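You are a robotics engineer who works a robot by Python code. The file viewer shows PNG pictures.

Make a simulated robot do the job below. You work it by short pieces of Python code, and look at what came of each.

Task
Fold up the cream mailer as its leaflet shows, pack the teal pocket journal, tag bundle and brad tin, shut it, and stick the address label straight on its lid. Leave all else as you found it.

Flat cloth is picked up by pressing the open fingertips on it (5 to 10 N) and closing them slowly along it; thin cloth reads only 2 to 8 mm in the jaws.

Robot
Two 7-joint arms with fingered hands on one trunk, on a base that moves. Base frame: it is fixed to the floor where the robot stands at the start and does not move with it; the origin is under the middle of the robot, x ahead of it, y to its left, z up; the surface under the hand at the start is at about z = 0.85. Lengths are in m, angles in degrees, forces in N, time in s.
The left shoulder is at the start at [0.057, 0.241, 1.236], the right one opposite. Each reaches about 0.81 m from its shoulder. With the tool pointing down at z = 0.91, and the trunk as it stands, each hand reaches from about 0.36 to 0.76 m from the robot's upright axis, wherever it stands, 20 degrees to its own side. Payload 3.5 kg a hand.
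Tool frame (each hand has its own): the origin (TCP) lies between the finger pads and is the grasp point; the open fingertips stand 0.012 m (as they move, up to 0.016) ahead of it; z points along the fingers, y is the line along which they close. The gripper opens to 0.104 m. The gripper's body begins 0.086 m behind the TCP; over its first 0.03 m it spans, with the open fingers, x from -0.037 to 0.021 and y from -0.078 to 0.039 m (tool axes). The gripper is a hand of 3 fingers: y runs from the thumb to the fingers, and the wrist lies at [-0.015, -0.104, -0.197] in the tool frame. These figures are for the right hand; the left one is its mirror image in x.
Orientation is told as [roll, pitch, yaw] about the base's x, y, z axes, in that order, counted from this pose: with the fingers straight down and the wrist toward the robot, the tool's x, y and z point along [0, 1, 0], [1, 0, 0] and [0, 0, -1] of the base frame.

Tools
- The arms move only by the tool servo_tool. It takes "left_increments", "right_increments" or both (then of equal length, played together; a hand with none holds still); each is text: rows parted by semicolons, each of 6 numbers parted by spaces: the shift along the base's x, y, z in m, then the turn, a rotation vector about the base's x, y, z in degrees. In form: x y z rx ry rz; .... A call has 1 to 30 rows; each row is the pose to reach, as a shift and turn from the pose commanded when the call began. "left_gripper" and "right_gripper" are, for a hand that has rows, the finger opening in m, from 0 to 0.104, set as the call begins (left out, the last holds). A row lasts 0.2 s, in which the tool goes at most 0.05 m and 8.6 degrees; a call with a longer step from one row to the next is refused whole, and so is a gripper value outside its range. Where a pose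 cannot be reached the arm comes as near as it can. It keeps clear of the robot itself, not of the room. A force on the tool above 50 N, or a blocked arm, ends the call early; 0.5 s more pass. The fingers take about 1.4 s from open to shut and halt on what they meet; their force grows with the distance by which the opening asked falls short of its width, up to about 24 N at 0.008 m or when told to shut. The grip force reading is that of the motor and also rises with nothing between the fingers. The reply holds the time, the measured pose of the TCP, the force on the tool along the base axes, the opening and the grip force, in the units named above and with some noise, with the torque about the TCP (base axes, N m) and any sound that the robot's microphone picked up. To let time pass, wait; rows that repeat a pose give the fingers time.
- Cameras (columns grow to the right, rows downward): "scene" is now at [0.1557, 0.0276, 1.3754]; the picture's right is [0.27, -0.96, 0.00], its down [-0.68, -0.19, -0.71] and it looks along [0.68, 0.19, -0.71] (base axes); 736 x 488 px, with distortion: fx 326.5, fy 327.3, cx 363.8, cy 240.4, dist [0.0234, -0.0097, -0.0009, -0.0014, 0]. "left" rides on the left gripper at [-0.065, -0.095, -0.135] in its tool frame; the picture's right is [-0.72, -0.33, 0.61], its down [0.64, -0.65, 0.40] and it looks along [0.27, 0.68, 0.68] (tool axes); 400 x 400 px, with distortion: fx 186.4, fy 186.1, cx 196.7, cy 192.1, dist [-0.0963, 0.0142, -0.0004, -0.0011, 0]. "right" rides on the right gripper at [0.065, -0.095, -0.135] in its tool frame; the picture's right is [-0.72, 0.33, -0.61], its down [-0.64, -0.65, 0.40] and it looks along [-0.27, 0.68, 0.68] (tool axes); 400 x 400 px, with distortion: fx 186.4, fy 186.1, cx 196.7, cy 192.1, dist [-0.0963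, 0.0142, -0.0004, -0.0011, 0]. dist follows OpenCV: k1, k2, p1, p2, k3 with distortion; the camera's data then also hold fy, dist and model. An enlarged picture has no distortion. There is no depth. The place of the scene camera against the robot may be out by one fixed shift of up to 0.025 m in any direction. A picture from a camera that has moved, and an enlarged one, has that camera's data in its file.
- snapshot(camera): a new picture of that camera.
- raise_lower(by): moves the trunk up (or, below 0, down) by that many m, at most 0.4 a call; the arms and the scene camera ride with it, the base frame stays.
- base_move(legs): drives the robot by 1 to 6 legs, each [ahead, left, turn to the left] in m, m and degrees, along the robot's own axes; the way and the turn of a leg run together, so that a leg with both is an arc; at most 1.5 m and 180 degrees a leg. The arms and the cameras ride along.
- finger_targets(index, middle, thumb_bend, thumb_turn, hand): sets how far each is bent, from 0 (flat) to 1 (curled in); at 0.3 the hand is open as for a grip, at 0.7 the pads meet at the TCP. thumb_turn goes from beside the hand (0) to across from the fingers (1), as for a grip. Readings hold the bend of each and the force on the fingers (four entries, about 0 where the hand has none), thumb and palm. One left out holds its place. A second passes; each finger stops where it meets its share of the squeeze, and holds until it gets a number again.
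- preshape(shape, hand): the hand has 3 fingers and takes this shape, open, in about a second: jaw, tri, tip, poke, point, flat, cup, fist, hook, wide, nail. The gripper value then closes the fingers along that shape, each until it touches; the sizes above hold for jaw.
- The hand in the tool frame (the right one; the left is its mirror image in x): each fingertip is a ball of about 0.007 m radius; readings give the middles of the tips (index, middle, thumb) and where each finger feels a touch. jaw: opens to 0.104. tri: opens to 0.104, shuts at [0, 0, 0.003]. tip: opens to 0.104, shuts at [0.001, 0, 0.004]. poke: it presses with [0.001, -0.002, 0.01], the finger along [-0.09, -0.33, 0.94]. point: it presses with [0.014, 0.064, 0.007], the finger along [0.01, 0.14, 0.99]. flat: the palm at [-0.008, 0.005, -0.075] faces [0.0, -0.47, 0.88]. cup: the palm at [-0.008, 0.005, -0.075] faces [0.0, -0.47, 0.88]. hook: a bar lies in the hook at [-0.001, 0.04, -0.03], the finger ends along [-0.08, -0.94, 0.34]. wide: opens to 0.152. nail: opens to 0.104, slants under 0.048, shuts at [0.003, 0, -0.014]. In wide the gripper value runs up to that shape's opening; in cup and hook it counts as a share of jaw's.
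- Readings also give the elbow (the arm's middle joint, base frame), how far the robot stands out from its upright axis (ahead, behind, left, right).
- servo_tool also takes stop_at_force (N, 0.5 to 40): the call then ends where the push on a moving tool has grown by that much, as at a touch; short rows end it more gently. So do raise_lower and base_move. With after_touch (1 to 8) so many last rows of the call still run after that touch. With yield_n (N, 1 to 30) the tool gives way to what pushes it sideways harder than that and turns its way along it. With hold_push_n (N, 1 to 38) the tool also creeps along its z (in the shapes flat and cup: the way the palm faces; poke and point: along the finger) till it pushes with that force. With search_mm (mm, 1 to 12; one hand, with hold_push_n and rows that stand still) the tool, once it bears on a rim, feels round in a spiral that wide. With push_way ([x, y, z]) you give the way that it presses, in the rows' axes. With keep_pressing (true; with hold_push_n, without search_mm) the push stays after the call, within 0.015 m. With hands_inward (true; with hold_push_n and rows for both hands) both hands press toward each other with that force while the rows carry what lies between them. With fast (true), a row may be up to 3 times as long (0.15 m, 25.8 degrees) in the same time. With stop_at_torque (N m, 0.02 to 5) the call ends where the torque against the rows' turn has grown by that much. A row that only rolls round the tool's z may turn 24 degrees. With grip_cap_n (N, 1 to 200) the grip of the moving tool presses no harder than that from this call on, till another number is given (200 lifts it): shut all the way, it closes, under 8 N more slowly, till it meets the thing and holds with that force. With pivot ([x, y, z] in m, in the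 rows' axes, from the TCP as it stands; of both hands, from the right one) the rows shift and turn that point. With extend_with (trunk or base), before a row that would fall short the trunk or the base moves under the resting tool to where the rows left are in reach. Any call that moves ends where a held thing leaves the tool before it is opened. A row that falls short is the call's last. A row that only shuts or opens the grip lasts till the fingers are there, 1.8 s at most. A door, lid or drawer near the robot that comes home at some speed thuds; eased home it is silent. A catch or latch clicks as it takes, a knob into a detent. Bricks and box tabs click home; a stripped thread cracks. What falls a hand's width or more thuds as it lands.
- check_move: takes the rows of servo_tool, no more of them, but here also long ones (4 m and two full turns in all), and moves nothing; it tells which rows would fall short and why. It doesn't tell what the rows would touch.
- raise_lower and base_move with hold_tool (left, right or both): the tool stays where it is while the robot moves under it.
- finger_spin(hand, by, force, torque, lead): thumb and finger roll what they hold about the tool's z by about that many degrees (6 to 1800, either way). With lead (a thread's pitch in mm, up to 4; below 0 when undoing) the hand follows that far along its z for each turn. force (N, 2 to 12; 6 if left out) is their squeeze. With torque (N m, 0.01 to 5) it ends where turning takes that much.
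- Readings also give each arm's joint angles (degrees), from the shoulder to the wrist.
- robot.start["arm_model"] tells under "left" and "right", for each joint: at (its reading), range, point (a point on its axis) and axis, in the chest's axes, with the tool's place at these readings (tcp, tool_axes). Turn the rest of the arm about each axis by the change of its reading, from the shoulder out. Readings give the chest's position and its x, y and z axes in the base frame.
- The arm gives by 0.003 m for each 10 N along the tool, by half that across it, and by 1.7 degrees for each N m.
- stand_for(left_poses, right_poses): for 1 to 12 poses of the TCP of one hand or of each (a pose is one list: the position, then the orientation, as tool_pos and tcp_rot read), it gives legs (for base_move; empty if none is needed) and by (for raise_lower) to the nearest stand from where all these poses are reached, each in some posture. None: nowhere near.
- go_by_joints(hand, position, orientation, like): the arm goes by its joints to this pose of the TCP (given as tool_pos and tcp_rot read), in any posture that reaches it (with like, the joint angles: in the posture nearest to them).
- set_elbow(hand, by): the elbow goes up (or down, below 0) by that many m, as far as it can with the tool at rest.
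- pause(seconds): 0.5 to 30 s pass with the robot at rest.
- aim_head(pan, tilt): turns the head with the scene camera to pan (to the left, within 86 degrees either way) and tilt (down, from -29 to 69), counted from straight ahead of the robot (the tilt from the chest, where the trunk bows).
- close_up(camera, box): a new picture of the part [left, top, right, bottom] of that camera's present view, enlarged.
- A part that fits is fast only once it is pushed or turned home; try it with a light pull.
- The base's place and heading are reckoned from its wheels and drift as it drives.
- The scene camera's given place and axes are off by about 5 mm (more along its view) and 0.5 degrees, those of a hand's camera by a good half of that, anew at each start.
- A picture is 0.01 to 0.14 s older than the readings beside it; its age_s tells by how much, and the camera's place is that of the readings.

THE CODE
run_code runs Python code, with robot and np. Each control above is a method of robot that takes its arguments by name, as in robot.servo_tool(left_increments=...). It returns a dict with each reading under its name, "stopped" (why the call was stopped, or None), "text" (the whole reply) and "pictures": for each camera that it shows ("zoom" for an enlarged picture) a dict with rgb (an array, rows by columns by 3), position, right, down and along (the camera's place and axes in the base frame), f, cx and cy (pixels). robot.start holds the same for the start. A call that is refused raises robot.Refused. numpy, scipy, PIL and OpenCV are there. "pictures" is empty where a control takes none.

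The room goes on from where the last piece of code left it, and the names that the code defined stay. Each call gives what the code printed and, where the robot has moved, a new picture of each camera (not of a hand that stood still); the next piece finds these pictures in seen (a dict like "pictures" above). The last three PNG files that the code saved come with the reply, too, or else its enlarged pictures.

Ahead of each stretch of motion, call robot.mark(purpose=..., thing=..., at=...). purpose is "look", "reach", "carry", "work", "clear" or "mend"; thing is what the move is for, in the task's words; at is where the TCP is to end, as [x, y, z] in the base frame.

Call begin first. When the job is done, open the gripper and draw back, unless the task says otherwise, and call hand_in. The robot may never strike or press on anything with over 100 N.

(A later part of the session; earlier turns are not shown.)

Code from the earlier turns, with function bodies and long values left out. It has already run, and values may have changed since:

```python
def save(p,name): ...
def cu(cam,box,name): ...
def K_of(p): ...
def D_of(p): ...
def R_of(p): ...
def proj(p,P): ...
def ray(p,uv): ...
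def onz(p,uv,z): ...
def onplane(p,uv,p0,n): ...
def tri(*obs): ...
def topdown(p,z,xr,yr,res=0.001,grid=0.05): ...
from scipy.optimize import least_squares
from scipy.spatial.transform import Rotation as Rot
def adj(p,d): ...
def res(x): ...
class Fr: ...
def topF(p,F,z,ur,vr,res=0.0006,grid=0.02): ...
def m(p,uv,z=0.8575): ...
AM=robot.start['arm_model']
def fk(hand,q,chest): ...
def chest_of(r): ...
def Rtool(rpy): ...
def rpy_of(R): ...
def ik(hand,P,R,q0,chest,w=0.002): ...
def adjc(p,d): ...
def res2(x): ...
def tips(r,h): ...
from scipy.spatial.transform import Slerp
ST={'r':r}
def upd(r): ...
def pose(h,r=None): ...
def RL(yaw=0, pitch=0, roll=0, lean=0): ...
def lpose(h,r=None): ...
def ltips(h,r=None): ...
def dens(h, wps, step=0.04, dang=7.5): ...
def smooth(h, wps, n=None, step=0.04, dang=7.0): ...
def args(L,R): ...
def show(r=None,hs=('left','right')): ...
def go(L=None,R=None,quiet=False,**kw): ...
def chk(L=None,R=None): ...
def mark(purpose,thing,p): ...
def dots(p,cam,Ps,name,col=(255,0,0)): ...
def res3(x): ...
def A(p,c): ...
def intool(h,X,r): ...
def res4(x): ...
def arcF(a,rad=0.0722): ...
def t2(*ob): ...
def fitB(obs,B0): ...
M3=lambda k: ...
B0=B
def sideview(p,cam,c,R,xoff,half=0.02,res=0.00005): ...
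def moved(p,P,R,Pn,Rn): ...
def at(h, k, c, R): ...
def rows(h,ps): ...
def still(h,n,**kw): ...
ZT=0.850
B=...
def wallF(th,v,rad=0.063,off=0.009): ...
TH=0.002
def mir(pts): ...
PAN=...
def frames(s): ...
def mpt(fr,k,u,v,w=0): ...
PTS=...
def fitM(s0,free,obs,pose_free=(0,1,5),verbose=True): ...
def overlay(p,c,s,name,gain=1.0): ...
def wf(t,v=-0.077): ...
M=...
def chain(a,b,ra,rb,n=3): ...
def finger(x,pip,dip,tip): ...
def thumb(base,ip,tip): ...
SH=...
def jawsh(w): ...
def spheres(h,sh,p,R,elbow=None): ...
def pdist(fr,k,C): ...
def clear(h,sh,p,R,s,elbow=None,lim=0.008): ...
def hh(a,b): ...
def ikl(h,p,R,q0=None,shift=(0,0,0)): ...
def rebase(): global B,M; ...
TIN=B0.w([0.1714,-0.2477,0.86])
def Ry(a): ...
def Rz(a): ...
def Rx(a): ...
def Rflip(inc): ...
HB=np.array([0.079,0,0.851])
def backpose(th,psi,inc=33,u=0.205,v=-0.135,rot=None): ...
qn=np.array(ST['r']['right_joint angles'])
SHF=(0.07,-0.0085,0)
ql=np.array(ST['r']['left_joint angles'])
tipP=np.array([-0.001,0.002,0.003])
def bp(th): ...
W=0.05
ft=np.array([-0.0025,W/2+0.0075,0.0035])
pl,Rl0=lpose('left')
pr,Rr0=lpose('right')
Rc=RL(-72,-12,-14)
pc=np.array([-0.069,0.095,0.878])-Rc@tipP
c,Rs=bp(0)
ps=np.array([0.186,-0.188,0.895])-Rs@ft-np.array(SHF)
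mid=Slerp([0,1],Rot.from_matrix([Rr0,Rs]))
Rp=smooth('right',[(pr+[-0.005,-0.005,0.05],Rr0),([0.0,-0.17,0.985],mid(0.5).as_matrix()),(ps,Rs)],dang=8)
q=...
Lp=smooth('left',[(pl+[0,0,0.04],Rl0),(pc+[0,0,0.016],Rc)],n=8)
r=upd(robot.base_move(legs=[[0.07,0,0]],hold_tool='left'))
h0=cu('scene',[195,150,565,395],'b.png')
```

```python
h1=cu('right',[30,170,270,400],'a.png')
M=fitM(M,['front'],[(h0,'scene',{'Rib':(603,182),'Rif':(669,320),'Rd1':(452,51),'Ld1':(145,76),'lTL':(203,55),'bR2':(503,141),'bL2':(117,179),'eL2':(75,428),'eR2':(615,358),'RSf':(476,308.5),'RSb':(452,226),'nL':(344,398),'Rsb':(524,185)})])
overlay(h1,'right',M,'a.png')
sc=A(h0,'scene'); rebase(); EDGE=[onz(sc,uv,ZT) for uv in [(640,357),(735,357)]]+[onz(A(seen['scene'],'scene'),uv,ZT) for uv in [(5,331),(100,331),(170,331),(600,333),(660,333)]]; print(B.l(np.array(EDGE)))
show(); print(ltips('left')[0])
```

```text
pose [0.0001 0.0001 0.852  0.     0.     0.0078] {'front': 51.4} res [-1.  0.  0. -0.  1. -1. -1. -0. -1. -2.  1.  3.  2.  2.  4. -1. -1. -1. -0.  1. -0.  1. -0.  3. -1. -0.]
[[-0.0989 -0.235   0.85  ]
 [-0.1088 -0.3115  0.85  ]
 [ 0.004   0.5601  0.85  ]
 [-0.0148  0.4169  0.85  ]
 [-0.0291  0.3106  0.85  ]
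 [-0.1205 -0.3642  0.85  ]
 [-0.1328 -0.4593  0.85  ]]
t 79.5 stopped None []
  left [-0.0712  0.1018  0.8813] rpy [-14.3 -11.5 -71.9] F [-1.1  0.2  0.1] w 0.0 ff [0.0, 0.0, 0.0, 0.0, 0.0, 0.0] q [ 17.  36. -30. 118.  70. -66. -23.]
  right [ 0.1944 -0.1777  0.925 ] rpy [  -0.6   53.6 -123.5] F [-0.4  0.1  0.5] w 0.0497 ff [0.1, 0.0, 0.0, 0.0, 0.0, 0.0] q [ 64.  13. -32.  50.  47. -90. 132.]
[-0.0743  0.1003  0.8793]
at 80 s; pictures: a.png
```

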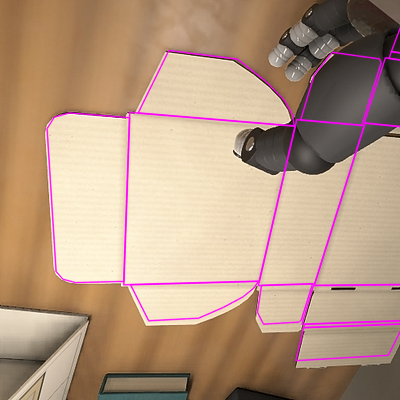

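```python
pr,Rs=lpose('right'); pl,Rc=lpose('left')
mark('work','cream mailer',pl+[0.001,0,-0.025])
Rp=smooth('right',[(pr+[0.008,0.003,-0.033],Rs)],n=8)
Lp=[(pl+[0.0012,-0.002,-z],Rc) for z in (0.006,0.012,0.016,0.019,0.021,0.023,0.025,0.026,0.026)]
print(clear('right',jawsh(0.05),*Rp[-1],M))
r=go(Lp,Rp); print(ltips('left')[0],ltips('right'))
h0=cu('scene',[195,130,565,375],'b.png'); h1=cu('right',[30,150,270,390],'a.png')
```

```text
{'table': (6, 11)}
t 81.5 stopped None []
  left [-0.0687  0.0986  0.8606] rpy [-14.3 -12.  -72.1] F [-1.7 -0.5 11.4] w 0.0 ff [11.7, 0.1, 0.0, 0.0, 0.0, 0.0] q [ 16.  35. -31. 115.  70. -63. -27.]
  right [ 0.2028 -0.1754  0.8916] rpy [  -0.6   53.6 -123.4] F [0.3 0.3 1. ] w 0.0497 ff [0.1, 0.1, 0.0, 0.0, 0.0, 0.0] q [ 65.  10. -32.  40.  46. -83. 127.]
[-0.071   0.0973  0.8581] [[ 0.1993 -0.1915  0.8631]
 [ 0.1846 -0.1823  0.8638]
 [ 0.2142 -0.1571  0.9164]]
at 82 s; pictures: scene, right, left, b.png, a.png
```

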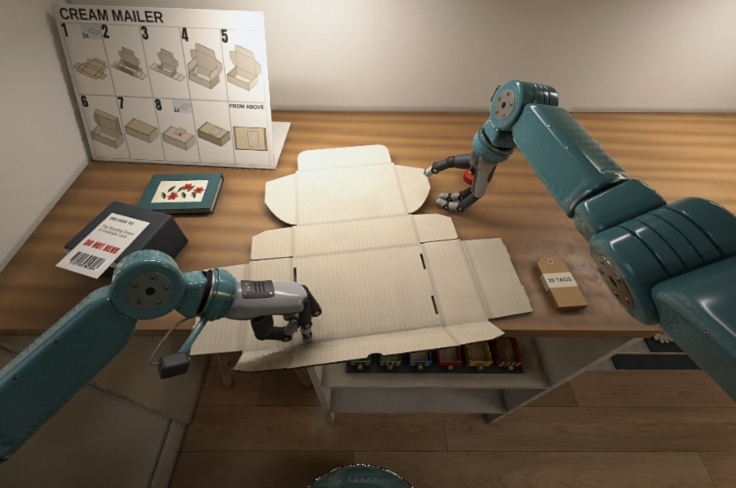

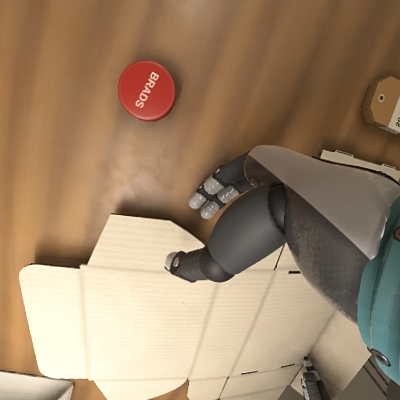

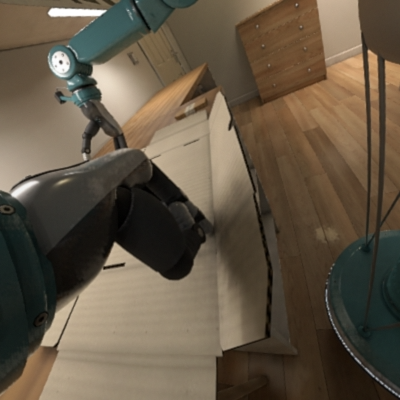

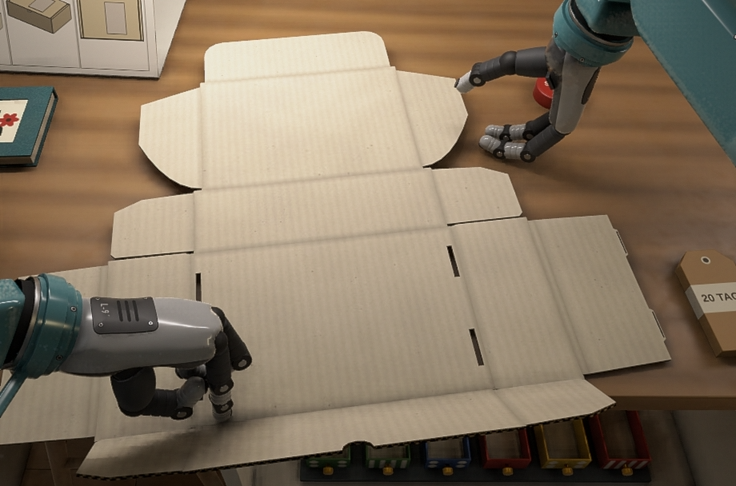

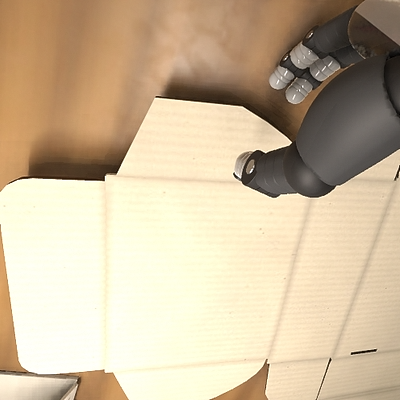

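```python
Mt=fitM(M,['back','lid'],[(h0,'scene',{'Rib':(607,215),'Rif':(671,360),'Rd1':(454,79),'Rd2':(468,115),'Ld1':(141,106),'lTL':(201,83),'lTR':(394,68),'bR2':(507,173),'bL2':(114,212),'RSf':(477,347),'RSb':(453,261),'Rsb':(526,218)}),(h1,'right',{'Rd1':(155,97),'Rd2':(242,106),'lTR':(106,174),'lTL':(106,373),'LSb':(364,352)})],pose_free=range(6))
fr=frames(Mt)
for k in ('Rd1','Rd2','bR1','bR2','cBR'): print(k,mpt(fr,*PTS[k]))
print(mpt(fr,'dustR',0.19,-0.155))
```

```text
pose [-0.0003 -0.0001  0.859   0.2229 -4.2807  0.1933] {'back': -0.9, 'lid': -1.3} res [-1. -1. -2. -2.  0. -1. -0. -0. -1. -3. -2. -3.  0. -3.  0.  1.  0. -0. -0. -1.  0. -0. -0. -2.  5. -0.  5. -1.  6. -0.  3. -1.  1. -4.]
Rd1 [ 0.2759 -0.172   0.8729]
Rd2 [ 0.218  -0.1722  0.8708]
bR1 [ 0.145  -0.1666  0.8681]
bR2 [ 0.1331 -0.1909  0.8673]
cBR [ 0.0804 -0.1177  0.8646]
[ 0.1899 -0.1545  0.8699]
at 82 s; pictures: none, as the robot has not moved
```

```python
pr,Rs=lpose('right'); pl,Rc=lpose('left')
r=go([(pl+[0,0,-z],Rc) for z in (0.0007,0.0013,0.0013)],[(pr+[0,0,-z],Rs) for z in (0.002,0.0035,0.0035)]); print(ltips('left')[0],ltips('right'))
h0=cu('scene',[195,130,565,375],'b.png'); h1=cu('right',[30,150,270,390],'a.png')
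```

```text
t 82.3 stopped None []
  left [-0.0691  0.1002  0.8604] rpy [-14.3 -11.9 -72.2] F [-0.8  0.2 12.3] w 0.0 ff [11.9, 0.1, 0.1, 0.0, 0.1, 0.0] q [ 16.  35. -31. 115.  70. -63. -27.]
  right [ 0.2029 -0.176   0.8899] rpy [  -0.5   53.6 -123.4] F [0.7 0.8 0.8] w 0.0497 ff [0.0, 1.1, 0.0, 0.1, 0.0, 0.0] q [ 65.  10. -32.  40.  46. -83. 127.]
[-0.0714  0.0989  0.8579] [[ 0.1994 -0.1922  0.8614]
 [ 0.1843 -0.1823  0.8634]
 [ 0.2143 -0.1578  0.9147]]
at 82 s; pictures: scene, b.png, a.png
```

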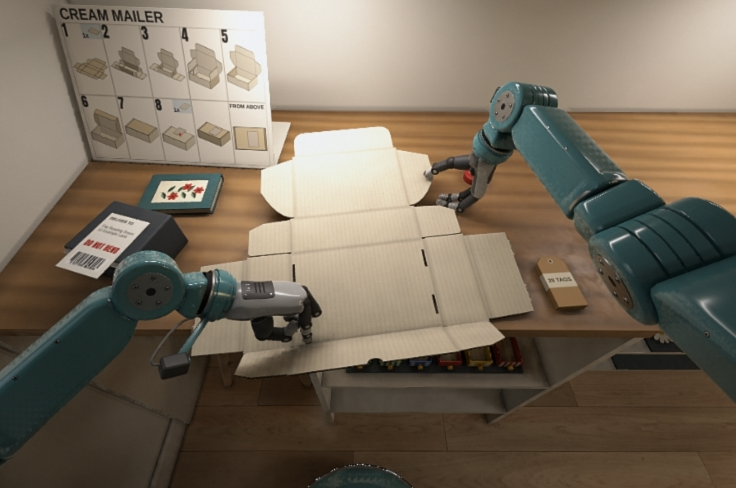

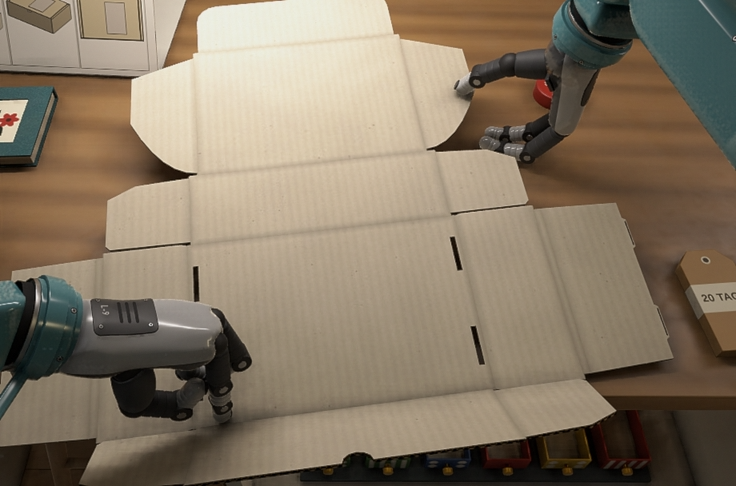

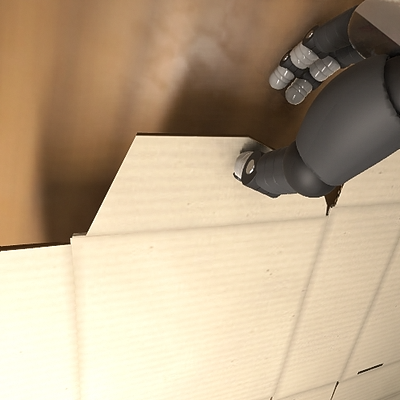

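```python
pr,Rs=lpose('right'); pl,Rc=lpose('left')
def fmid(): return np.mean(np.array(ST['r']['right_fingertips'][:2]),0)
ft=fmid(); c,R=bp(8); pt=c-R@ft; print(c)
mark('reach','cream mailer',pt)
go(R=smooth('right',[(pr+[0.004,0.008,0.004],Rs),(pt,R)],n=6)); print(ltips('right'))
Rh=RL(-55,-22,5); tipP=np.array([-0.001,0.003,0.003]); ph=np.array([-0.008,-0.04,0.874])-Rh@tipP
mark('work','cream mailer',ph+[0,0,-0.014])
Lp=[(pl+[0,0,0.004],Rc),(pl+[0.001,0,0.009],Rc)]+smooth('left',[(pl+[0.015,-0.01,0.025],Rc),(ph+[0,0.02,0.008],Rh),(ph,Rh)],n=7)[1:]
for p,R in Lp[::2]: print(clear('left','poke',p,R,M))
go(L=Lp); print(ltips('left')[0])
h0=cu('scene',[195,130,565,375],'b.png')
```

```text
[ 0.21   -0.135   0.8603]
t 84.0 stopped None []
  right [ 0.2174 -0.1239  0.8914] rpy [  12.2   57.4 -111.3] F [-1.2 -2.4  9.5] w 0.049 ff [0.0, 8.8, 0.1, 0.0, 0.1, 0.0] q [ 60.   7. -33.  48.  42. -76. 131.]
[[ 0.2184 -0.14    0.8627]
 [ 0.2039 -0.1302  0.8632]
 [ 0.2246 -0.1054  0.9175]]
{'base': (3, 5), 'front': (6, 5), 'table': (5, 5)}
{}
{}
{}
t 86.0 stopped None []
  left [-0.0088 -0.0371  0.8707] rpy [  4.9 -21.6 -54.7] F [0.5 0.5 0. ] w 0.0 ff [0.0, 0.1, 0.0, 0.0, 0.0, 0.1] q [ 15.  10. -43. 112.  10. -52.   0.]
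[-0.008  -0.0402  0.868 ]
at 86 s; pictures: scene, right, left, b.png
```

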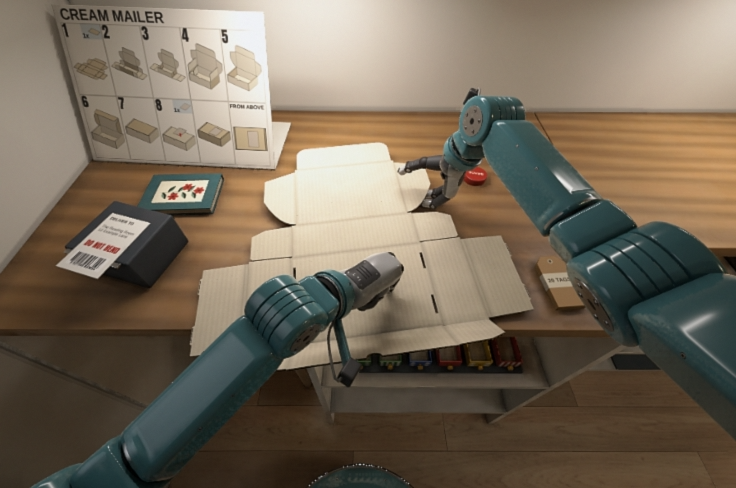

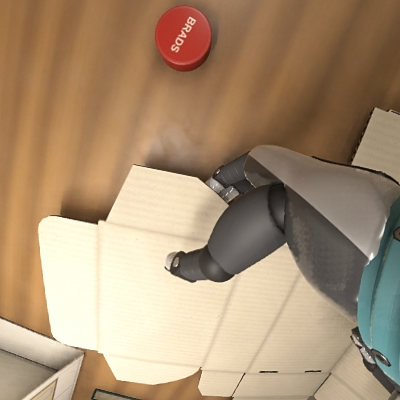

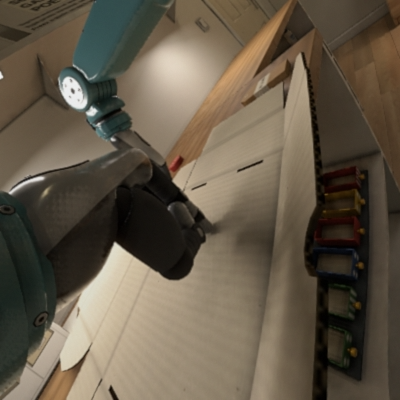

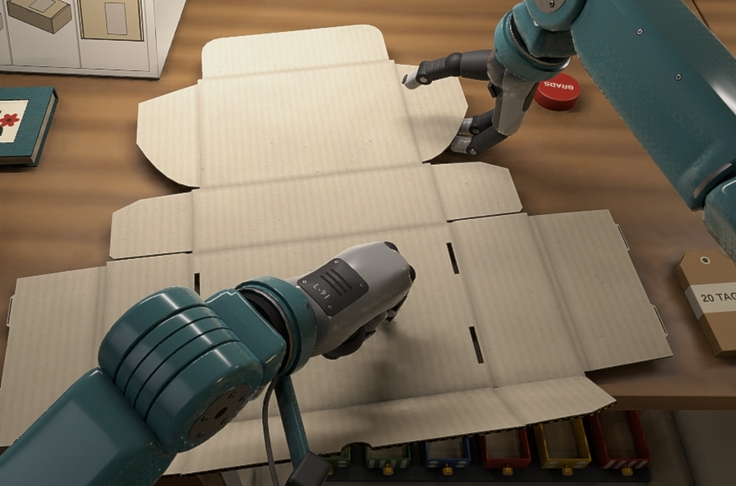

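```python
r=still('left',7,hold_push_n=15,push_way=[0,0,-1],keep_pressing=True); print(ltips('left')[0],r['left_fingertips'][0])
ST['comp']=True
def bpp(th):
    c,R=bp(th); return c-R@np.array([-0.0025,0.0325,0.0035]),R
mark('work','cream mailer',bpp(125)[0])
r=go(R=[bpp(t) for t in (12,17,23,30,37,44,51,58,64,69,72,72)]); show(); print(ltips('left')[0],ltips('right'))
h0=cu('scene',[195,100,565,385],'b.png')
```

```text
t 87.8 stopped None []
  left [-0.0105 -0.0369  0.8616] rpy [  5.  -22.6 -54.9] F [-0.2  2.4 14.5] w 0.0 ff [14.9, 0.1, 0.1, 0.0, 0.0, 0.1] q [ 14.  11. -43. 110.  10. -49.   0.]
[-0.0097 -0.04    0.8589] [-0.0014, 0.0017, 0.0035]
t 90.7 stopped None []
  right [ 0.1012 -0.1273  0.9918] rpy [ 90.   29.5 -24.8] F [ 2.  -0.2 -1.8] w 0.0493 ff [0.0, 2.1, 0.0, 0.0, 0.0, 0.0] q [ 24.  38. -31. 105.  54. -27. 102.]
t 90.7 stopped None []
  left [-0.0102 -0.0374  0.8619] rpy [  4.9 -22.7 -54.9] F [-0.8  2.8 16.7] w 0.0 ff [16.1, 0.0, 0.0, 0.0, 0.0, 0.1] q [ 14.  11. -43. 110.  10. -49.   0.]
  right [ 0.1012 -0.1273  0.9918] rpy [ 90.   29.5 -24.8] F [ 2.  -0.2 -1.8] w 0.0493 ff [0.0, 2.1, 0.0, 0.0, 0.0, 0.0] q [ 24.  38. -31. 105.  54. -27. 102.]
[-0.0094 -0.0404  0.8592] [[ 0.1305 -0.1363  0.9823]
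 [ 0.1229 -0.1327  0.9674]
 [ 0.0762 -0.1129  1.0074]]
at 91 s; pictures: scene, right, left, b.png
```

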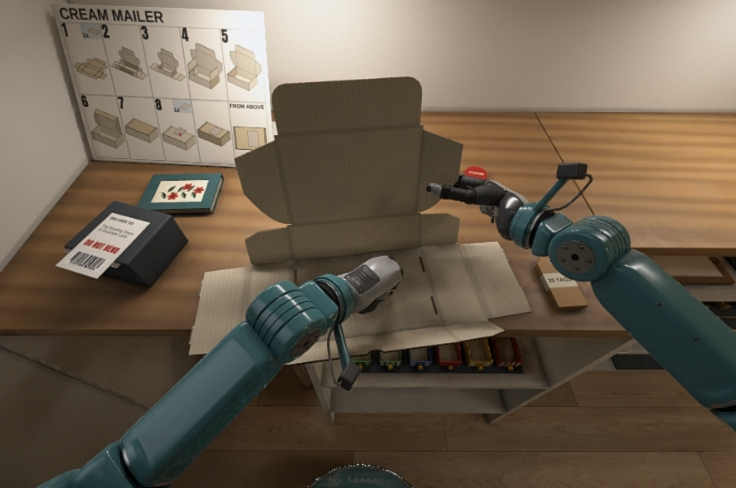

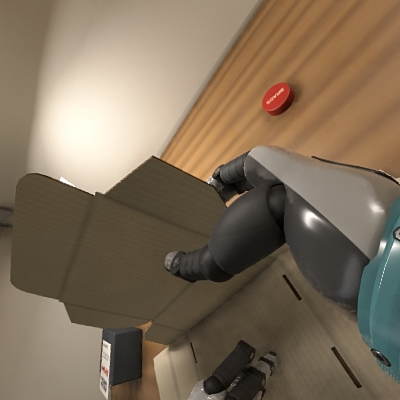

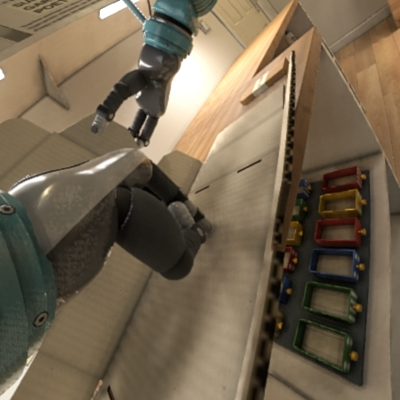

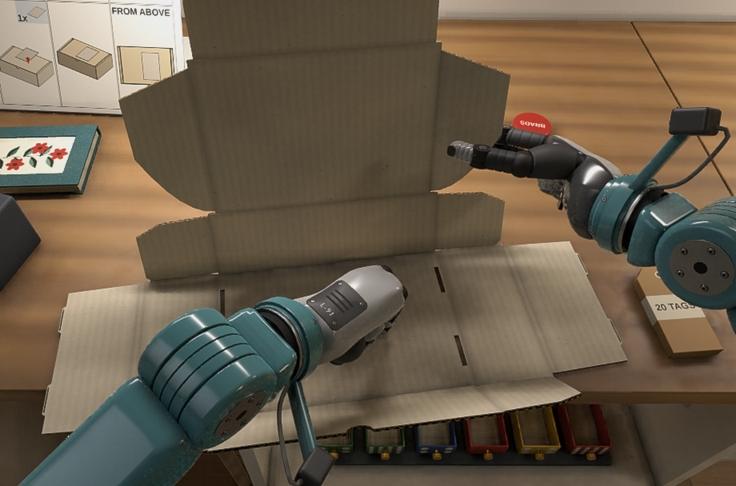

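```python
M=fitM(dict(M,back=65,lid=10,dustR=10),['back','lid','dustR','front'],[(h0,'scene',{'Rib':(570,242),'Rif':(627,360),'Lif':(42,432),'Lib':(69,293),'Rd1':(509,75),'Ld1':(120,100),'Ld2':(135,159),'lTL':(187,59),'lTR':(441,42),'bR2':(504,201),'bL2':(136,237),'bL3':(146,278),'RSf':(461,350),'RSb':(440,279),'eR2':(581,393)})])
overlay(h0,'scene',M,'a.png')
pl,Rl=lpose('left'); el=B.l(ST['r']['left_elbow'])
for b in (110,115,120,125): print(b,clear('left','poke',pl,Rl,dict(M,back=b),el,0.015), clear('right',jawsh(0.05),*bpp(b+72-M['back']),dict(M,back=b)))
chk(R=[bpp(t) for t in (80,90,100,110,120,128)])
```

```text
pose [0.0006 0.0014 0.852  0.     0.     0.0303] {'back': 68.4, 'lid': 3.5, 'dustR': 11.2, 'front': 50.1} res [-2. -1. -1. -1.  2.  0.  1. -0. -1.  0.  2. -1.  2.  1.  2.  2. -1.  2. -1.  2.  2.  1.  2. -0. -2.  0. -1.  1. -3.  0.]
110 {'base': (0, 5), 'table': (2, 5)} {'dustR': (-3, 11)}
115 {'base': (0, 5), 'table': (2, 5)} {'dustR': (-3, 11)}
120 {'base': (0, 5), 'lid': (13, 6), 'table': (2, 5)} {'dustR': (-4, 11)}
125 {'base': (0, 5), 'lid': (2, 6), 'tuck': (5, 23), 'dustL': (9, 23), 'table': (2, 5)} {'dustR': (-4, 11)}
every row is in reach
right fingertips at the last pose, as now bent (base frame): [[0.596, -0.086, 0.967], [0.598, -0.086, 0.951], [0.537, -0.108, 0.956]]
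at 91 s; pictures: scene, a.png
```

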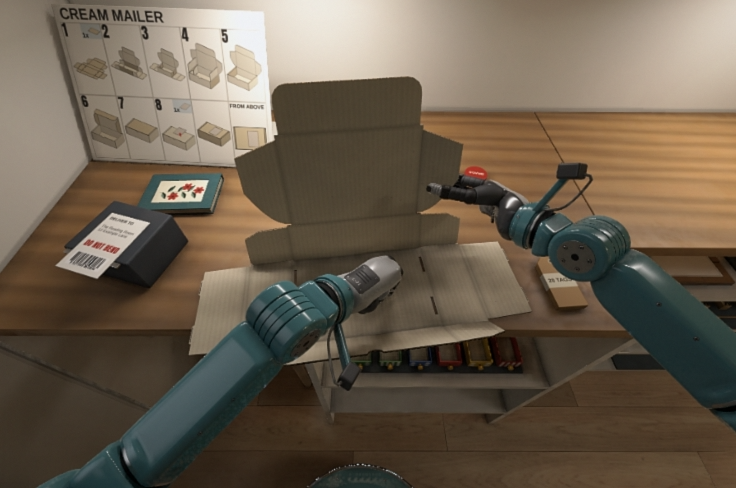

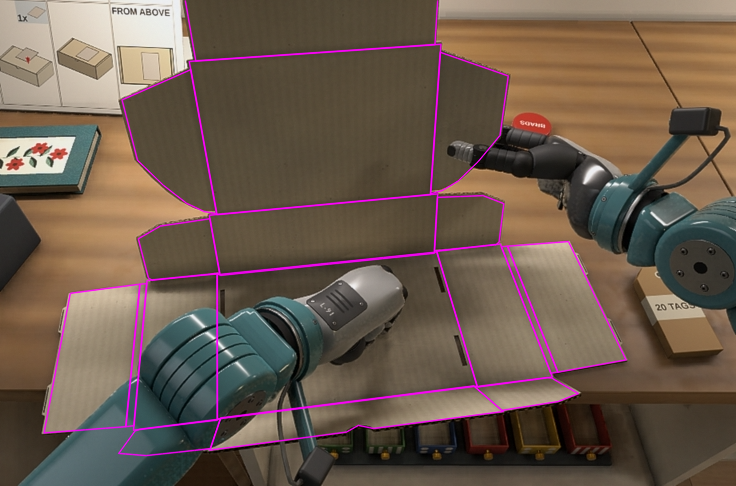

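```python
r=go(R=[bpp(t) for t in (77,84,91,98,105,112,118,122,124,124)]); show()
h0=cu('scene',[195,100,565,385],'a.png')
r=go(R=[bpp(t) for t in (119,112,104,96,88,82,80)]); show()
h1=cu('scene',[195,60,565,385],'b.png')
```

```text
t 93.2 stopped None []
  right [-0.019  -0.1313  0.9638] rpy [ 91.2  -4.9 -12.1] F [ 2.4 -0.3  0.7] w 0.0497 ff [0.0, 1.7, 0.1, 0.0, 0.0, 0.0] q [ 33.  60. -72. 104.  51.  32.  86.]
t 93.2 stopped None []
  left [-0.0103 -0.0373  0.8619] rpy [  4.9 -22.7 -54.9] F [-1.8  2.9 15.8] w 0.0 ff [15.8, 0.1, 0.0, 0.1, 0.0, 0.0] q [ 14.  11. -43. 110.  10. -49.   0.]
  right [-0.019  -0.1313  0.9638] rpy [ 91.2  -4.9 -12.1] F [ 2.4 -0.3  0.7] w 0.0497 ff [0.0, 1.7, 0.1, 0.0, 0.0, 0.0] q [ 33.  60. -72. 104.  51.  32.  86.]
t 95.6 stopped None []
  right [ 0.0829 -0.128   0.9928] rpy [ 90.4  23.7 -22.2] F [-0.5 -0.5  1. ] w 0.0497 ff [0.1, 0.0, 0.0, 0.1, 0.0, 0.1] q [ 21.  40. -31. 106.  60. -21.  92.]
t 95.6 stopped None []
  left [-0.0062 -0.0407  0.8634] rpy [  4.9 -22.9 -54.8] F [ 4.6 -3.9 14. ] w 0.0 ff [14.9, 0.0, 0.0, 0.0, 0.0, 0.1] q [ 14.  11. -43. 110.   9. -49.   0.]
  right [ 0.0829 -0.128   0.9928] rpy [ 90.4  23.7 -22.2] F [-0.5 -0.5  1. ] w 0.0497 ff [0.1, 0.0, 0.0, 0.1, 0.0, 0.1] q [ 21.  40. -31. 106.  60. -21.  92.]
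at 96 s; pictures: scene, right, left, a.png, b.png
```

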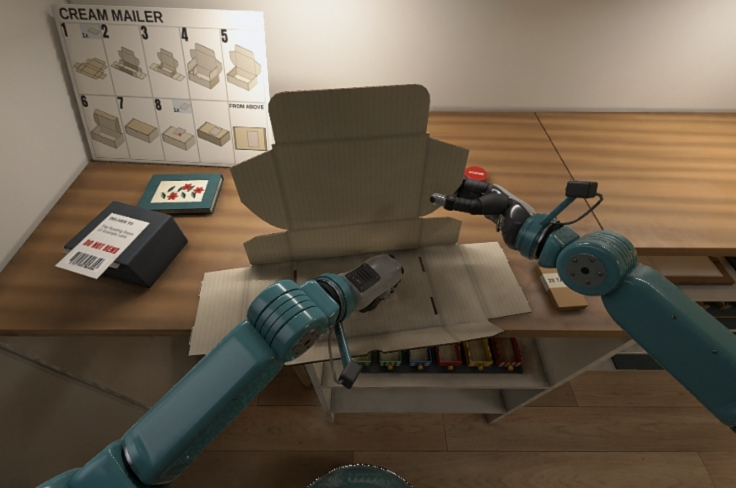

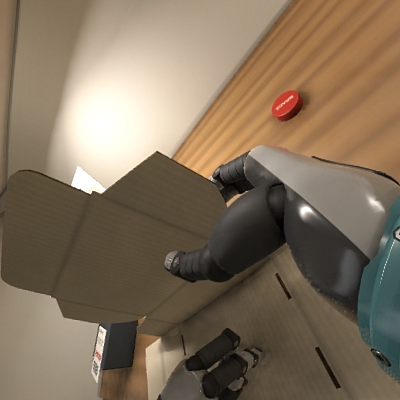

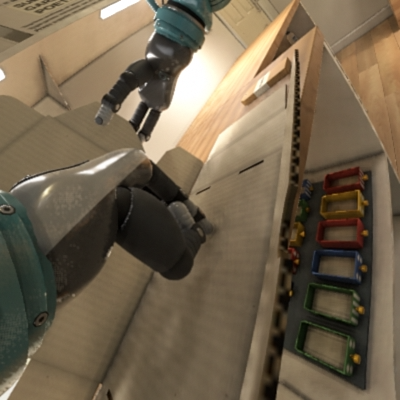

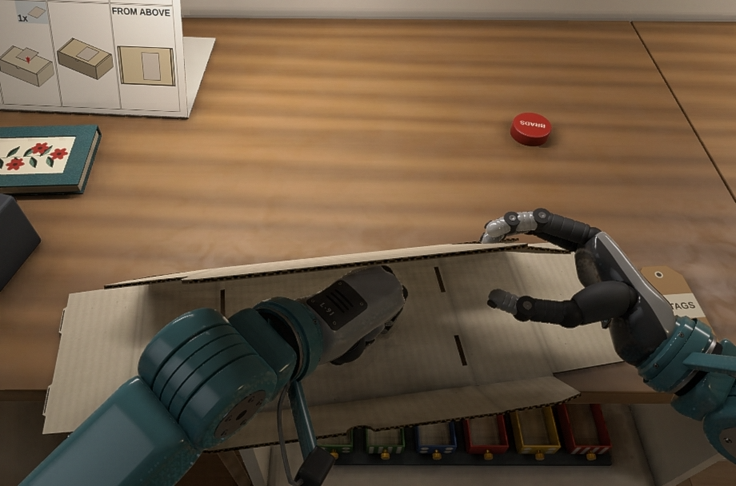

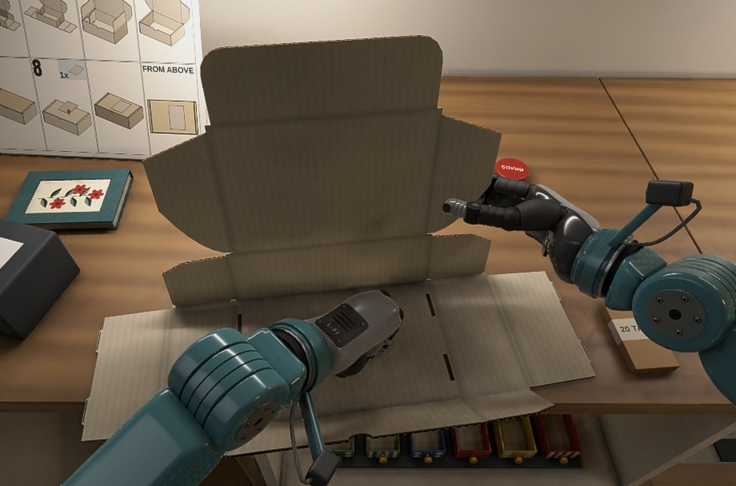

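```python
Mo=fitM(dict(M,back=120,lid=4),['back'],[(h0,'scene',{'Rib':(570,242),'Rif':(627,360),'Lif':(42,432),'Lib':(69,293),'Ld1':(104,286)})]); overlay(h0,'scene',Mo,'b.png')
M=fitM(dict(M,back=78,lid=0,dustR=2),['back','lid','dustR','front'],[(h1,'scene',{'Rib':(545,272),'Rif':(595,376),'Lif':(82,440),'Lib':(106,317),'Rd1':(501,133),'Ld1':(144,160),'Ld2':(158,210),'lTL':(206,126),'lTR':(443,109),'bR2':(490,239),'bL2':(163,271),'bL3':(173,305),'RSf':(449,367),'RSb':(431,304),'eR2':(554,405)})])
overlay(h1,'scene',M,'a.png'); print(clear('right',jawsh(0.05),*lpose('right'),M))
```

```text
pose [-0.0002  0.0024  0.852   0.      0.     -0.1394] {'back': 122.4} res [-2.  0. -2.  1.  0.  0.  0. -0.  1. -0.]
pose [-0.0001  0.001   0.852   0.      0.      0.0719] {'back': 75.9, 'lid': 5.2, 'dustR': 1.7, 'front': 50.2} res [-1. -1. -0. -1.  1.  0. -0.  0. -2.  1.  2. -0.  4. -0.  1.  1. -1.  1. -1.  2.  2.  2.  1. -1. -1.  0. -1.  2. -1.  0.]
{'dustR': (-7, 9)}
at 96 s; pictures: b.png, a.png
```

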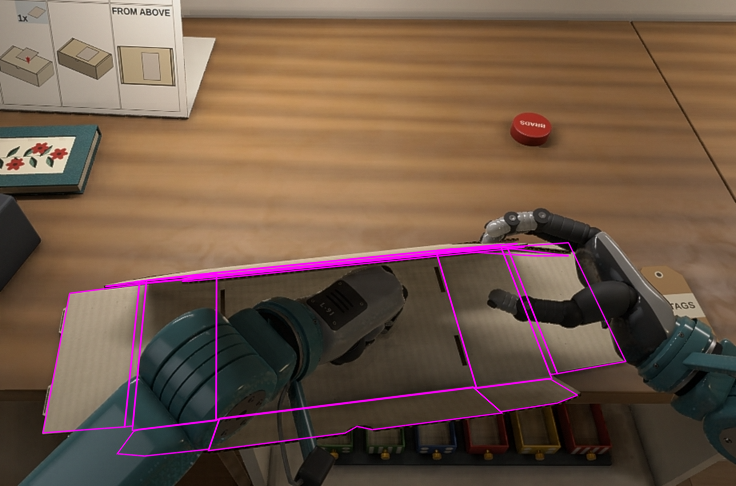

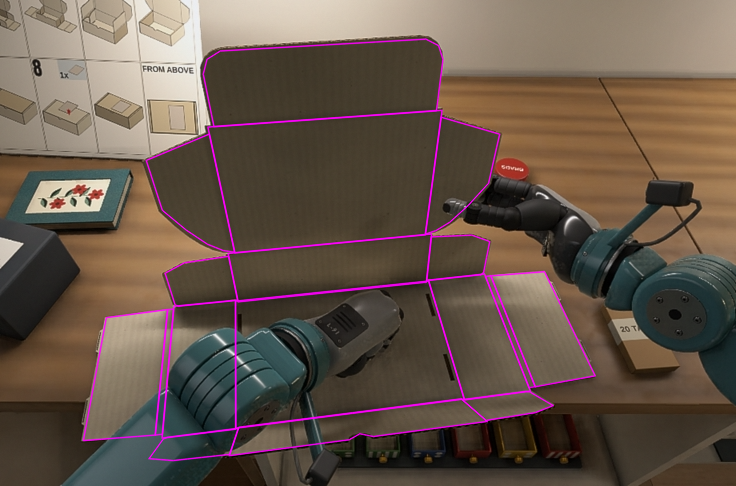

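```python
def rodr(ax,a):
    K=np.array([[0,-ax[2],ax[1]],[ax[2],0,-ax[0]],[-ax[1],ax[0],0]]); return np.eye(3)+np.sin(a)*K+(1-np.cos(a))*K@K
AMn={h:(np.array(AM[h]['point']),np.array(AM[h]['axis'])/np.linalg.norm(AM[h]['axis'],axis=1)[:,None],np.array(AM[h]['at']),np.array(AM[h]['tcp']),Rot.from_matrix(np.array(AM[h]['tool_axes']).T).as_matrix()) for h in AM}
def fk(hand,q,chest):
    Pn,An,at_,tcp,ta=AMn[hand]; R=np.eye(3); t=np.zeros(3); pts=[]
    for i in range(7):
        p=R@Pn[i]+t; pts.append(p); Ri=rodr(R@An[i],np.radians(q[i]-at_[i])); R=Ri@R; t=Ri@(t-p)+p
    cp,cR=chest; u_,_,vt=np.linalg.svd(cR); cR=u_@vt
    return cp+cR@(R@tcp+t), cR@R@ta, np.array(pts)@cR.T+cp, None
POLY={k:np.array(v[3],float) for k,v in PAN.items()}
def pdist(fr,k,C):
    R,t=fr[k]; L=(C-t)@R; a=POLY[k]; b=np.roll(a,-1,0); e=b-a; w=L[:,None,:2]-a[None]
    tt=np.clip((w*e).sum(2)/(e*e).sum(1),0,1); d=np.linalg.norm(w-tt[...,None]*e,axis=2).min(1)
    y=L[:,1:2]; cr=((a[:,1]>y)!=(b[:,1]>y))&(L[:,0:1]<a[:,0]+(y-a[:,1])*e[:,0]/np.where(np.abs(e[:,1])<1e-12,1e-12,e[:,1]))
    d[cr.sum(1)%2==1]=0
    return np.hypot(d,L[:,2]+TH/2)-TH/2
def robot_l(shift=(0,0,0)): return B.l([*ST['r']['robot x, y, heading'][:2],0])+np.array(shift,float)
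def ontable(C):
    E=B.l(np.array(EDGE)); k=np.polyfit(E[:,1],E[:,0],1); return C[:,0]-np.polyval(k,C[:,1])
OBST=[]   # spheres (world position, radius) of other things
def plan(h,sh,tip,wps,q0=None,Rprev=None,other=None,shift=(0,0,0),marg=0.012,wrot=0.6,verbose=True):
    # wps: (ball centre, box state, {panel:[spheres allowed near]}, preferred R or None, weight)
    c=chest_of(ST['r']); c=(c[0]+B.R@np.array(shift,float),c[1]); rg=np.array(AM[h]['range']); mid=rg.mean(1); half=(rg[:,1]-rg[:,0])/2
    q=np.array(ST['r'][h+'_joint angles'],float) if q0 is None else np.array(q0,float); Rp=lpose(h)[1] if Rprev is None else Rprev
    tip=np.array(tip,float)*([-1,1,1] if h=='left' else 1); ax=robot_l(shift); out=[]
    ob=(B.l(np.array([o[0] for o in OBST])),np.array([o[1] for o in OBST])) if OBST else None
    for w in wps:
        cen,s,allow=w[:3]; Rw=w[3] if len(w)>3 else None; ww=w[4] if len(w)>4 else 1.0; fr=frames(s); qp=q.copy()
        def f(x):
            P,R,pts,_=fk(h,x,c); p=B.l(P); R=B.R.T@R; el=B.l(pts[3]); C,rad=spheres(h,sh,p,R,el)
            r=[(p+R@tip-cen)*400,wrot*Rot.from_matrix(R@Rp.T).as_rotvec(),0.15*(x-qp)/57,0.6*((x-mid)/half)**9]
            if Rw is not None: r.append(ww*Rot.from_matrix(R@Rw.T).as_rotvec())
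            for k in PAN:
                d=pdist(fr,k,C)-rad; m_=np.full(len(d),marg); m_[17:]+=0.008
                if k in allow: m_[allow[k]]=-0.002
                r.append(np.maximum(0,m_-d)*60)
            d=np.hypot(np.maximum(0,C[:,2]-ZT),np.maximum(0,-ontable(C)))-rad; m_=np.full(len(d),marg); m_[allow.get('table',[])]=-1
            r.append(np.maximum(0,m_-d)*60)
            r.append(np.maximum(0,0.19+rad[-8:-2]-np.linalg.norm(C[-8:-2,:2]-ax[:2],axis=1))*40)
            r.append([max(0,35-x[3])*0.03])
            for o in (other,ob):
                if o is not None: r.append(np.maximum(0,marg+0.005-(np.linalg.norm(C[:,None]-o[0][None],axis=2)-rad[:,None]-o[1][None]).min(1))*60)
            return np.concatenate(r)
        so=least_squares(f,np.clip(q,rg[:,0]+1,rg[:,1]-1),bounds=(rg[:,0],rg[:,1]),max_nfev=40,x_scale=10); q=so.x
        P,R,pts,_=fk(h,q,c); R=B.R.T@R; p=cen-R@tip; el=B.l(pts[3])
        if verbose: print(np.round(cen,3),'z',np.round(R[:,2],2),'y',np.round(R[:,1],2),'dR %.0f'%np.degrees(Rot.from_matrix(R@Rp.T).magnitude()),np.round(q).astype(int),'err %.0f'%(1000*np.linalg.norm(B.l(P)-p)),clear(h,sh,p,R,s,el,0.006),hh(spheres(h,sh,p,R,el),other) if other is not None else '')
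        Rp=R; out.append((p,R))
    ST['qplan']=q
    return out
def sph_now(h,sh): return spheres(h,sh,*lpose(h),B.l(ST['r'][h+'_elbow']))
def behind(s,k,u,v,off=0.0075): return mpt(frames(s),k,u,v,-TH-off)
OBST=[(TIN,0.03)]+[(B0.w([-0.104+d,-0.3395,0.855]),0.032) for d in (-0.035,0,0.035)]
M['dustR']=1; rebase()
TP=(0.001,0.003,0.003); DIST=[3,4,5]
wps=[]
for a in (-22,0,25,50,75,100,120,138):
    s=dict(M,eBR=a); s0=dict(M,eBR=max(a,0))
    wps.append((behind(s,'eBR',0.118,-0.172),s0,{'eBR':DIST}))
PB=plan('right','poke',TP,wps,other=sph_now('left','poke'))
```

```text
[ 0.116 -0.165  0.882] z [ 0.01  0.95 -0.32] y [ 0.66 -0.24 -0.71] dR 35 [ 46  35 -43  69  88 -56  62] err 0 {} (149, (5, 3))
[ 0.097 -0.172  0.887] z [-0.26  0.94 -0.2 ] y [ 0.6  0.  -0.8] dR 17 [ 55  26 -41  43  98 -77  41] err 0 {'eBR': (-1, 5)} (140, (5, 2))
[ 0.074 -0.17   0.893] z [-0.29  0.94 -0.18] y [ 0.59  0.03 -0.8 ] dR 2 [ 51  31 -41  53 100 -77  44] err 0 {'eBR': (-1, 5)} (124, (5, 2))
[ 0.053 -0.159  0.898] z [-0.31  0.94 -0.17] y [ 0.59  0.05 -0.81] dR 1 [ 48  34 -42  62 101 -76  48] err 0 {'eBR': (0, 5)} (103, (5, 2))
[ 0.04  -0.14   0.901] z [-0.32  0.93 -0.16] y [ 0.58  0.07 -0.81] dR 1 [ 45  35 -42  69 101 -74  52] err 0 {'eBR': (0, 5)} (80, (5, 2))
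[ 0.035 -0.116  0.902] z [-0.33  0.93 -0.15] y [ 0.58  0.08 -0.81] dR 1 [ 44  34 -43  72 100 -72  54] err 0 {'eBR': (0, 5)} (57, (5, 2))
[ 0.039 -0.098  0.901] z [-0.3   0.94 -0.15] y [ 0.58  0.06 -0.81] dR 2 [ 44  33 -44  75  98 -69  58] err 0 {'eBR': (0, 5)} (46, (5, 2))
[ 0.047 -0.083  0.899] z [-0.03  0.98 -0.2 ] y [ 0.54 -0.16 -0.83] dR 17 [ 39  38 -46  91  83 -55  86] err 0 {'eBR': (0, 5)} (44, (5, 2))
at 96 s; pictures: none, as the robot has not moved
```

```python
def Rzy(z,y):
    z=np.array(z,float); z/=np.linalg.norm(z); y=np.array(y,float); y-=z*(y@z); y/=np.linalg.norm(y); return np.array([np.cross(y,z),y,z]).T
Re=Rzy([-0.08,0.95,-0.3],[0.62,-0.16,-0.77]); TPr=np.array(TP)
ol=sph_now('left','poke')
def earp(k,a,R,tip,uu=0.118,vv=0.172,s=None):
    s=dict(s or M); s[k]=a; sg=1 if k[-1]=='L' else -1
    return behind(s,k,uu*(1 if k[1]=='B' else -1),vv*sg)-R@tip,R
for a in (0,45,90,120,140): p,R=earp('eBR',a,Re,TPr); print(a,clear('right','poke',p,R,dict(M,eBR=a)),hh(spheres('right','poke',p,R),ol))
pr,Rr0=lpose('right')
p1=np.array([0.112,-0.225,0.935])
out=smooth('right',[(pr+[0.005,-0.06,-0.005],Rr0),(p1,Re)])
for p,R in out: print(clear('right',jawsh(0.05),p,R,M),end=' ')
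chk(R=out+[earp('eBR',a,Re,TPr) for a in (-15,0,45,90,140)])
print(clear('right',jawsh(0.05),p1,Re,M,lim=0.03))
```

```text
0 {'eBR': (-1, 5)} (140, (5, 2))
45 {'eBR': (-1, 5)} (108, (5, 2))
90 {'eBR': (0, 5)} (66, (5, 2))
120 {'eBR': (0, 5)} (45, (5, 2))
140 {'eBR': (0, 5)} (44, (5, 2))
{'dustR': (3, 11)} {} {} {} {} {} {} {} {} every row is in reach
right fingertips at the last pose, as now bent (base frame): [[0.626, -0.009, 0.881], [0.617, -0.019, 0.871], [0.583, -0.023, 0.927]]
{}
at 96 s; pictures: scene
```

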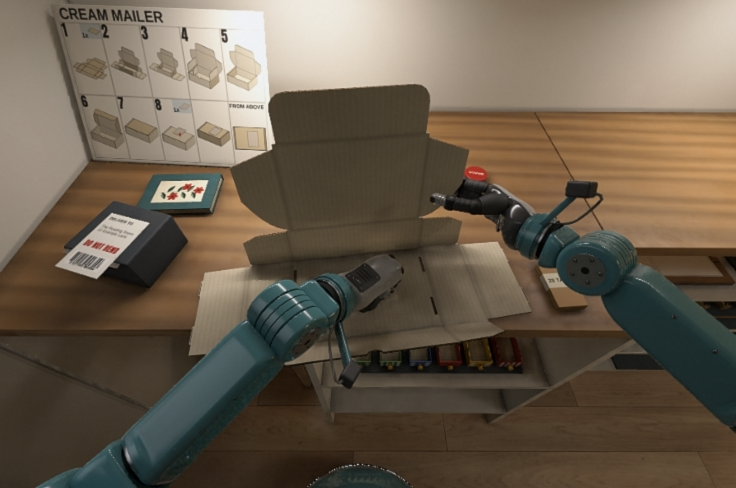

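```python
ST['comp']=False
mark('reach','cream mailer',earp('eBR',-15,Re,TPr)[0])
go(R=out)
upd(robot.preshape(shape='poke',hand='right'))
go(R=smooth('right',[(earp('eBR',-15,Re,TPr)[0]+[0,-0.02,0.01],Re),earp('eBR',-15,Re,TPr)],n=4)); print(ST['r']['right_fingertips'])
mark('work','cream mailer',earp('eBR',138,Re,TPr)[0])
r=go(R=[earp('eBR',a,Re,TPr) for a in (-3,12,28,45,62,80,97,113,127,136,140,140)]); print(ltips('right')[0])
h0=cu('scene',[380,190,500,300],'a.png')
r=go(R=[earp('eBR',a,Re,TPr) for a in (130,112,92,72,62)])
h1=cu('scene',[380,190,500,300],'b.png')
```

```text
t 97.8 stopped None []
  right [ 0.1127 -0.2255  0.9348] rpy [ 62.7  49.4 -16.3] F [-0.2  0.5  0.8] w 0.0497 ff [0.0, 0.0, 0.1, 0.0, 0.0, 0.0] q [ 56.  40. -46.  61. 100. -68.  55.]
t 100.6 stopped None []
  right [ 0.1078 -0.1705  0.887 ] rpy [ 61.9  49.8 -17. ] F [ 0.9 -0.3  1. ] w 0.0 ff [0.0, 0.0, 0.0, 0.0, 0.6, 0.0] q [ 51.  34. -48.  63.  95. -61.  58.]
[[0.003, 0.0003, 0.0026], [-0.0094, -0.0038, -0.0469], [0.0058, -0.0032, -0.0411]]
t 103.5 stopped None []
  right [ 0.0461 -0.0845  0.9021] rpy [ 62.8  49.3 -16.7] F [-0.9 -0.5  1.5] w 0.0 ff [1.0, 0.1, 0.0, 0.0, 0.1, 0.1] q [ 44.  40. -54.  92.  82. -51.  84.]
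[ 0.0468 -0.0807  0.903 ]
t 105.1 stopped None []
  right [ 0.042  -0.1524  0.9012] rpy [ 62.9  49.3 -16.7] F [-0.1  0.2  0.2] w 0.0 ff [0.1, 0.0, 0.0, 0.0, 0.0, 0.1] q [ 42.  46. -49.  88.  92. -54.  72.]
at 105 s; pictures: scene, right, a.png, b.png
```

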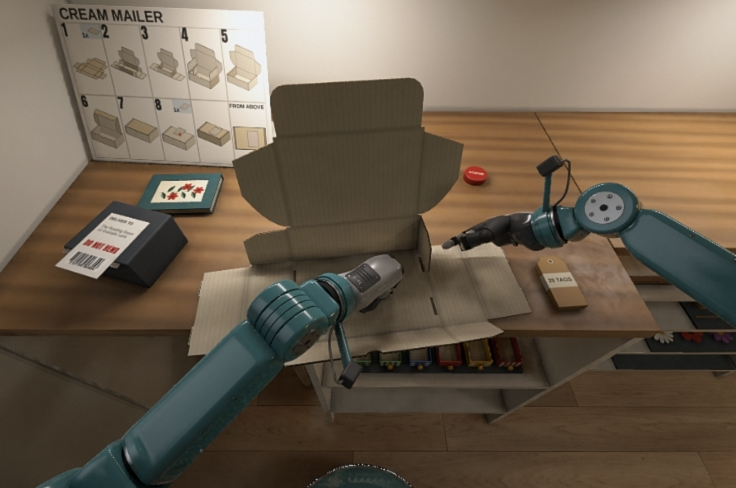

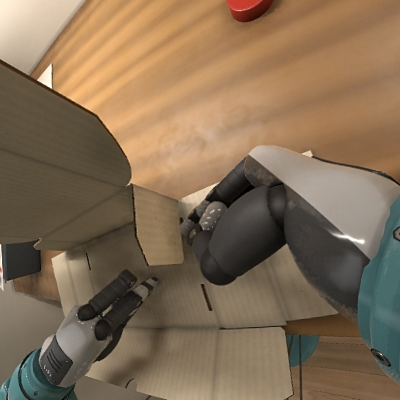

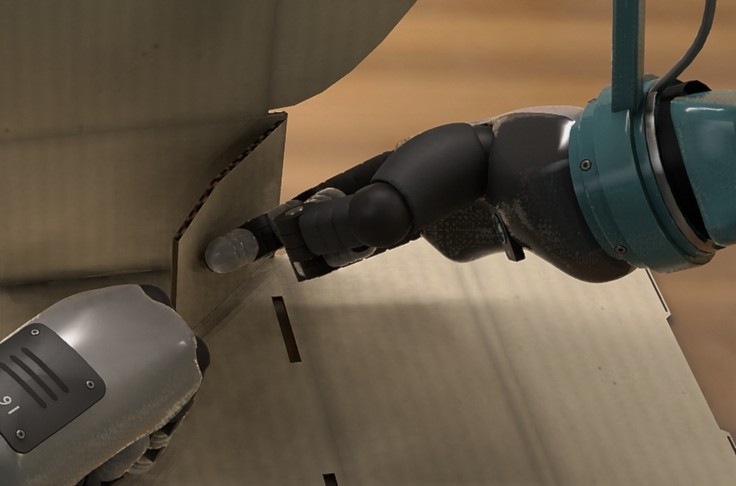

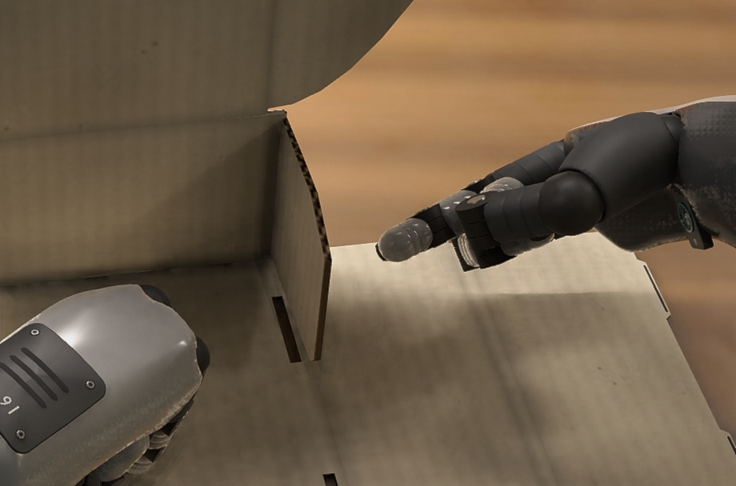

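```python
h2=cu('scene',[195,60,565,385],'b.png')
M=fitM(dict(M,eBR=88,back=72),['back','eBR'],[(h1,'scene',{'bR2':(326,254),'bR3':(315,357),'RSb':(286,329),'kR':(284,111)}),(seen['scene'],'scene',{'Ld1':(233,161),'Rd1':(463,144),'lTL':(277,135),'lTR':(423,126),'Lif':(189,354),'Rif':(531,311)})],pose_free=())
overlay(h2,'scene',M,'a.png')
M['eBR']
wps=[(np.array([0.02,0.0,0.8595]),dict(M,front=f,eBL=e,eFL=g),{'base':DIST,'table':DIST},RL(65,-10),0.7) for f,e,g in ((50,0,0),(135,0,0),(85,138,138))]
PH=plan('right','poke',TP,wps,wrot=0.05)
```

```text
pose [0.    0.    0.852 0.    0.    0.   ] {'back': 71.6, 'eBR': 92.4} res [-0. -1.  0. -2.  1.  0.  1.  1.  1.  1.  1.  2. -3.  5.  3.  4.  1.  1.  0.  0.]
[0.02 0.   0.86] z [ 0.14  0.15 -0.98] y [0.54 0.82 0.2 ] dR 123 [ 51  31 -71 102  50 -42   0] err 0 {'base': (0, 5), 'table': (2, 5)} 
[0.02 0.   0.86] z [ 0.1   0.14 -0.99] y [0.45 0.88 0.17] dR 7 [ 54  31 -72  98  62 -43 -12] err 0 {'base': (0, 5), 'table': (2, 5)} 
[0.02 0.   0.86] z [ 0.08  0.15 -0.99] y [0.43 0.89 0.17] dR 2 [ 55  30 -72  97  66 -43 -16] err 0 {'base': (0, 5), 'table': (2, 5)}
at 105 s; pictures: b.png, a.png
```

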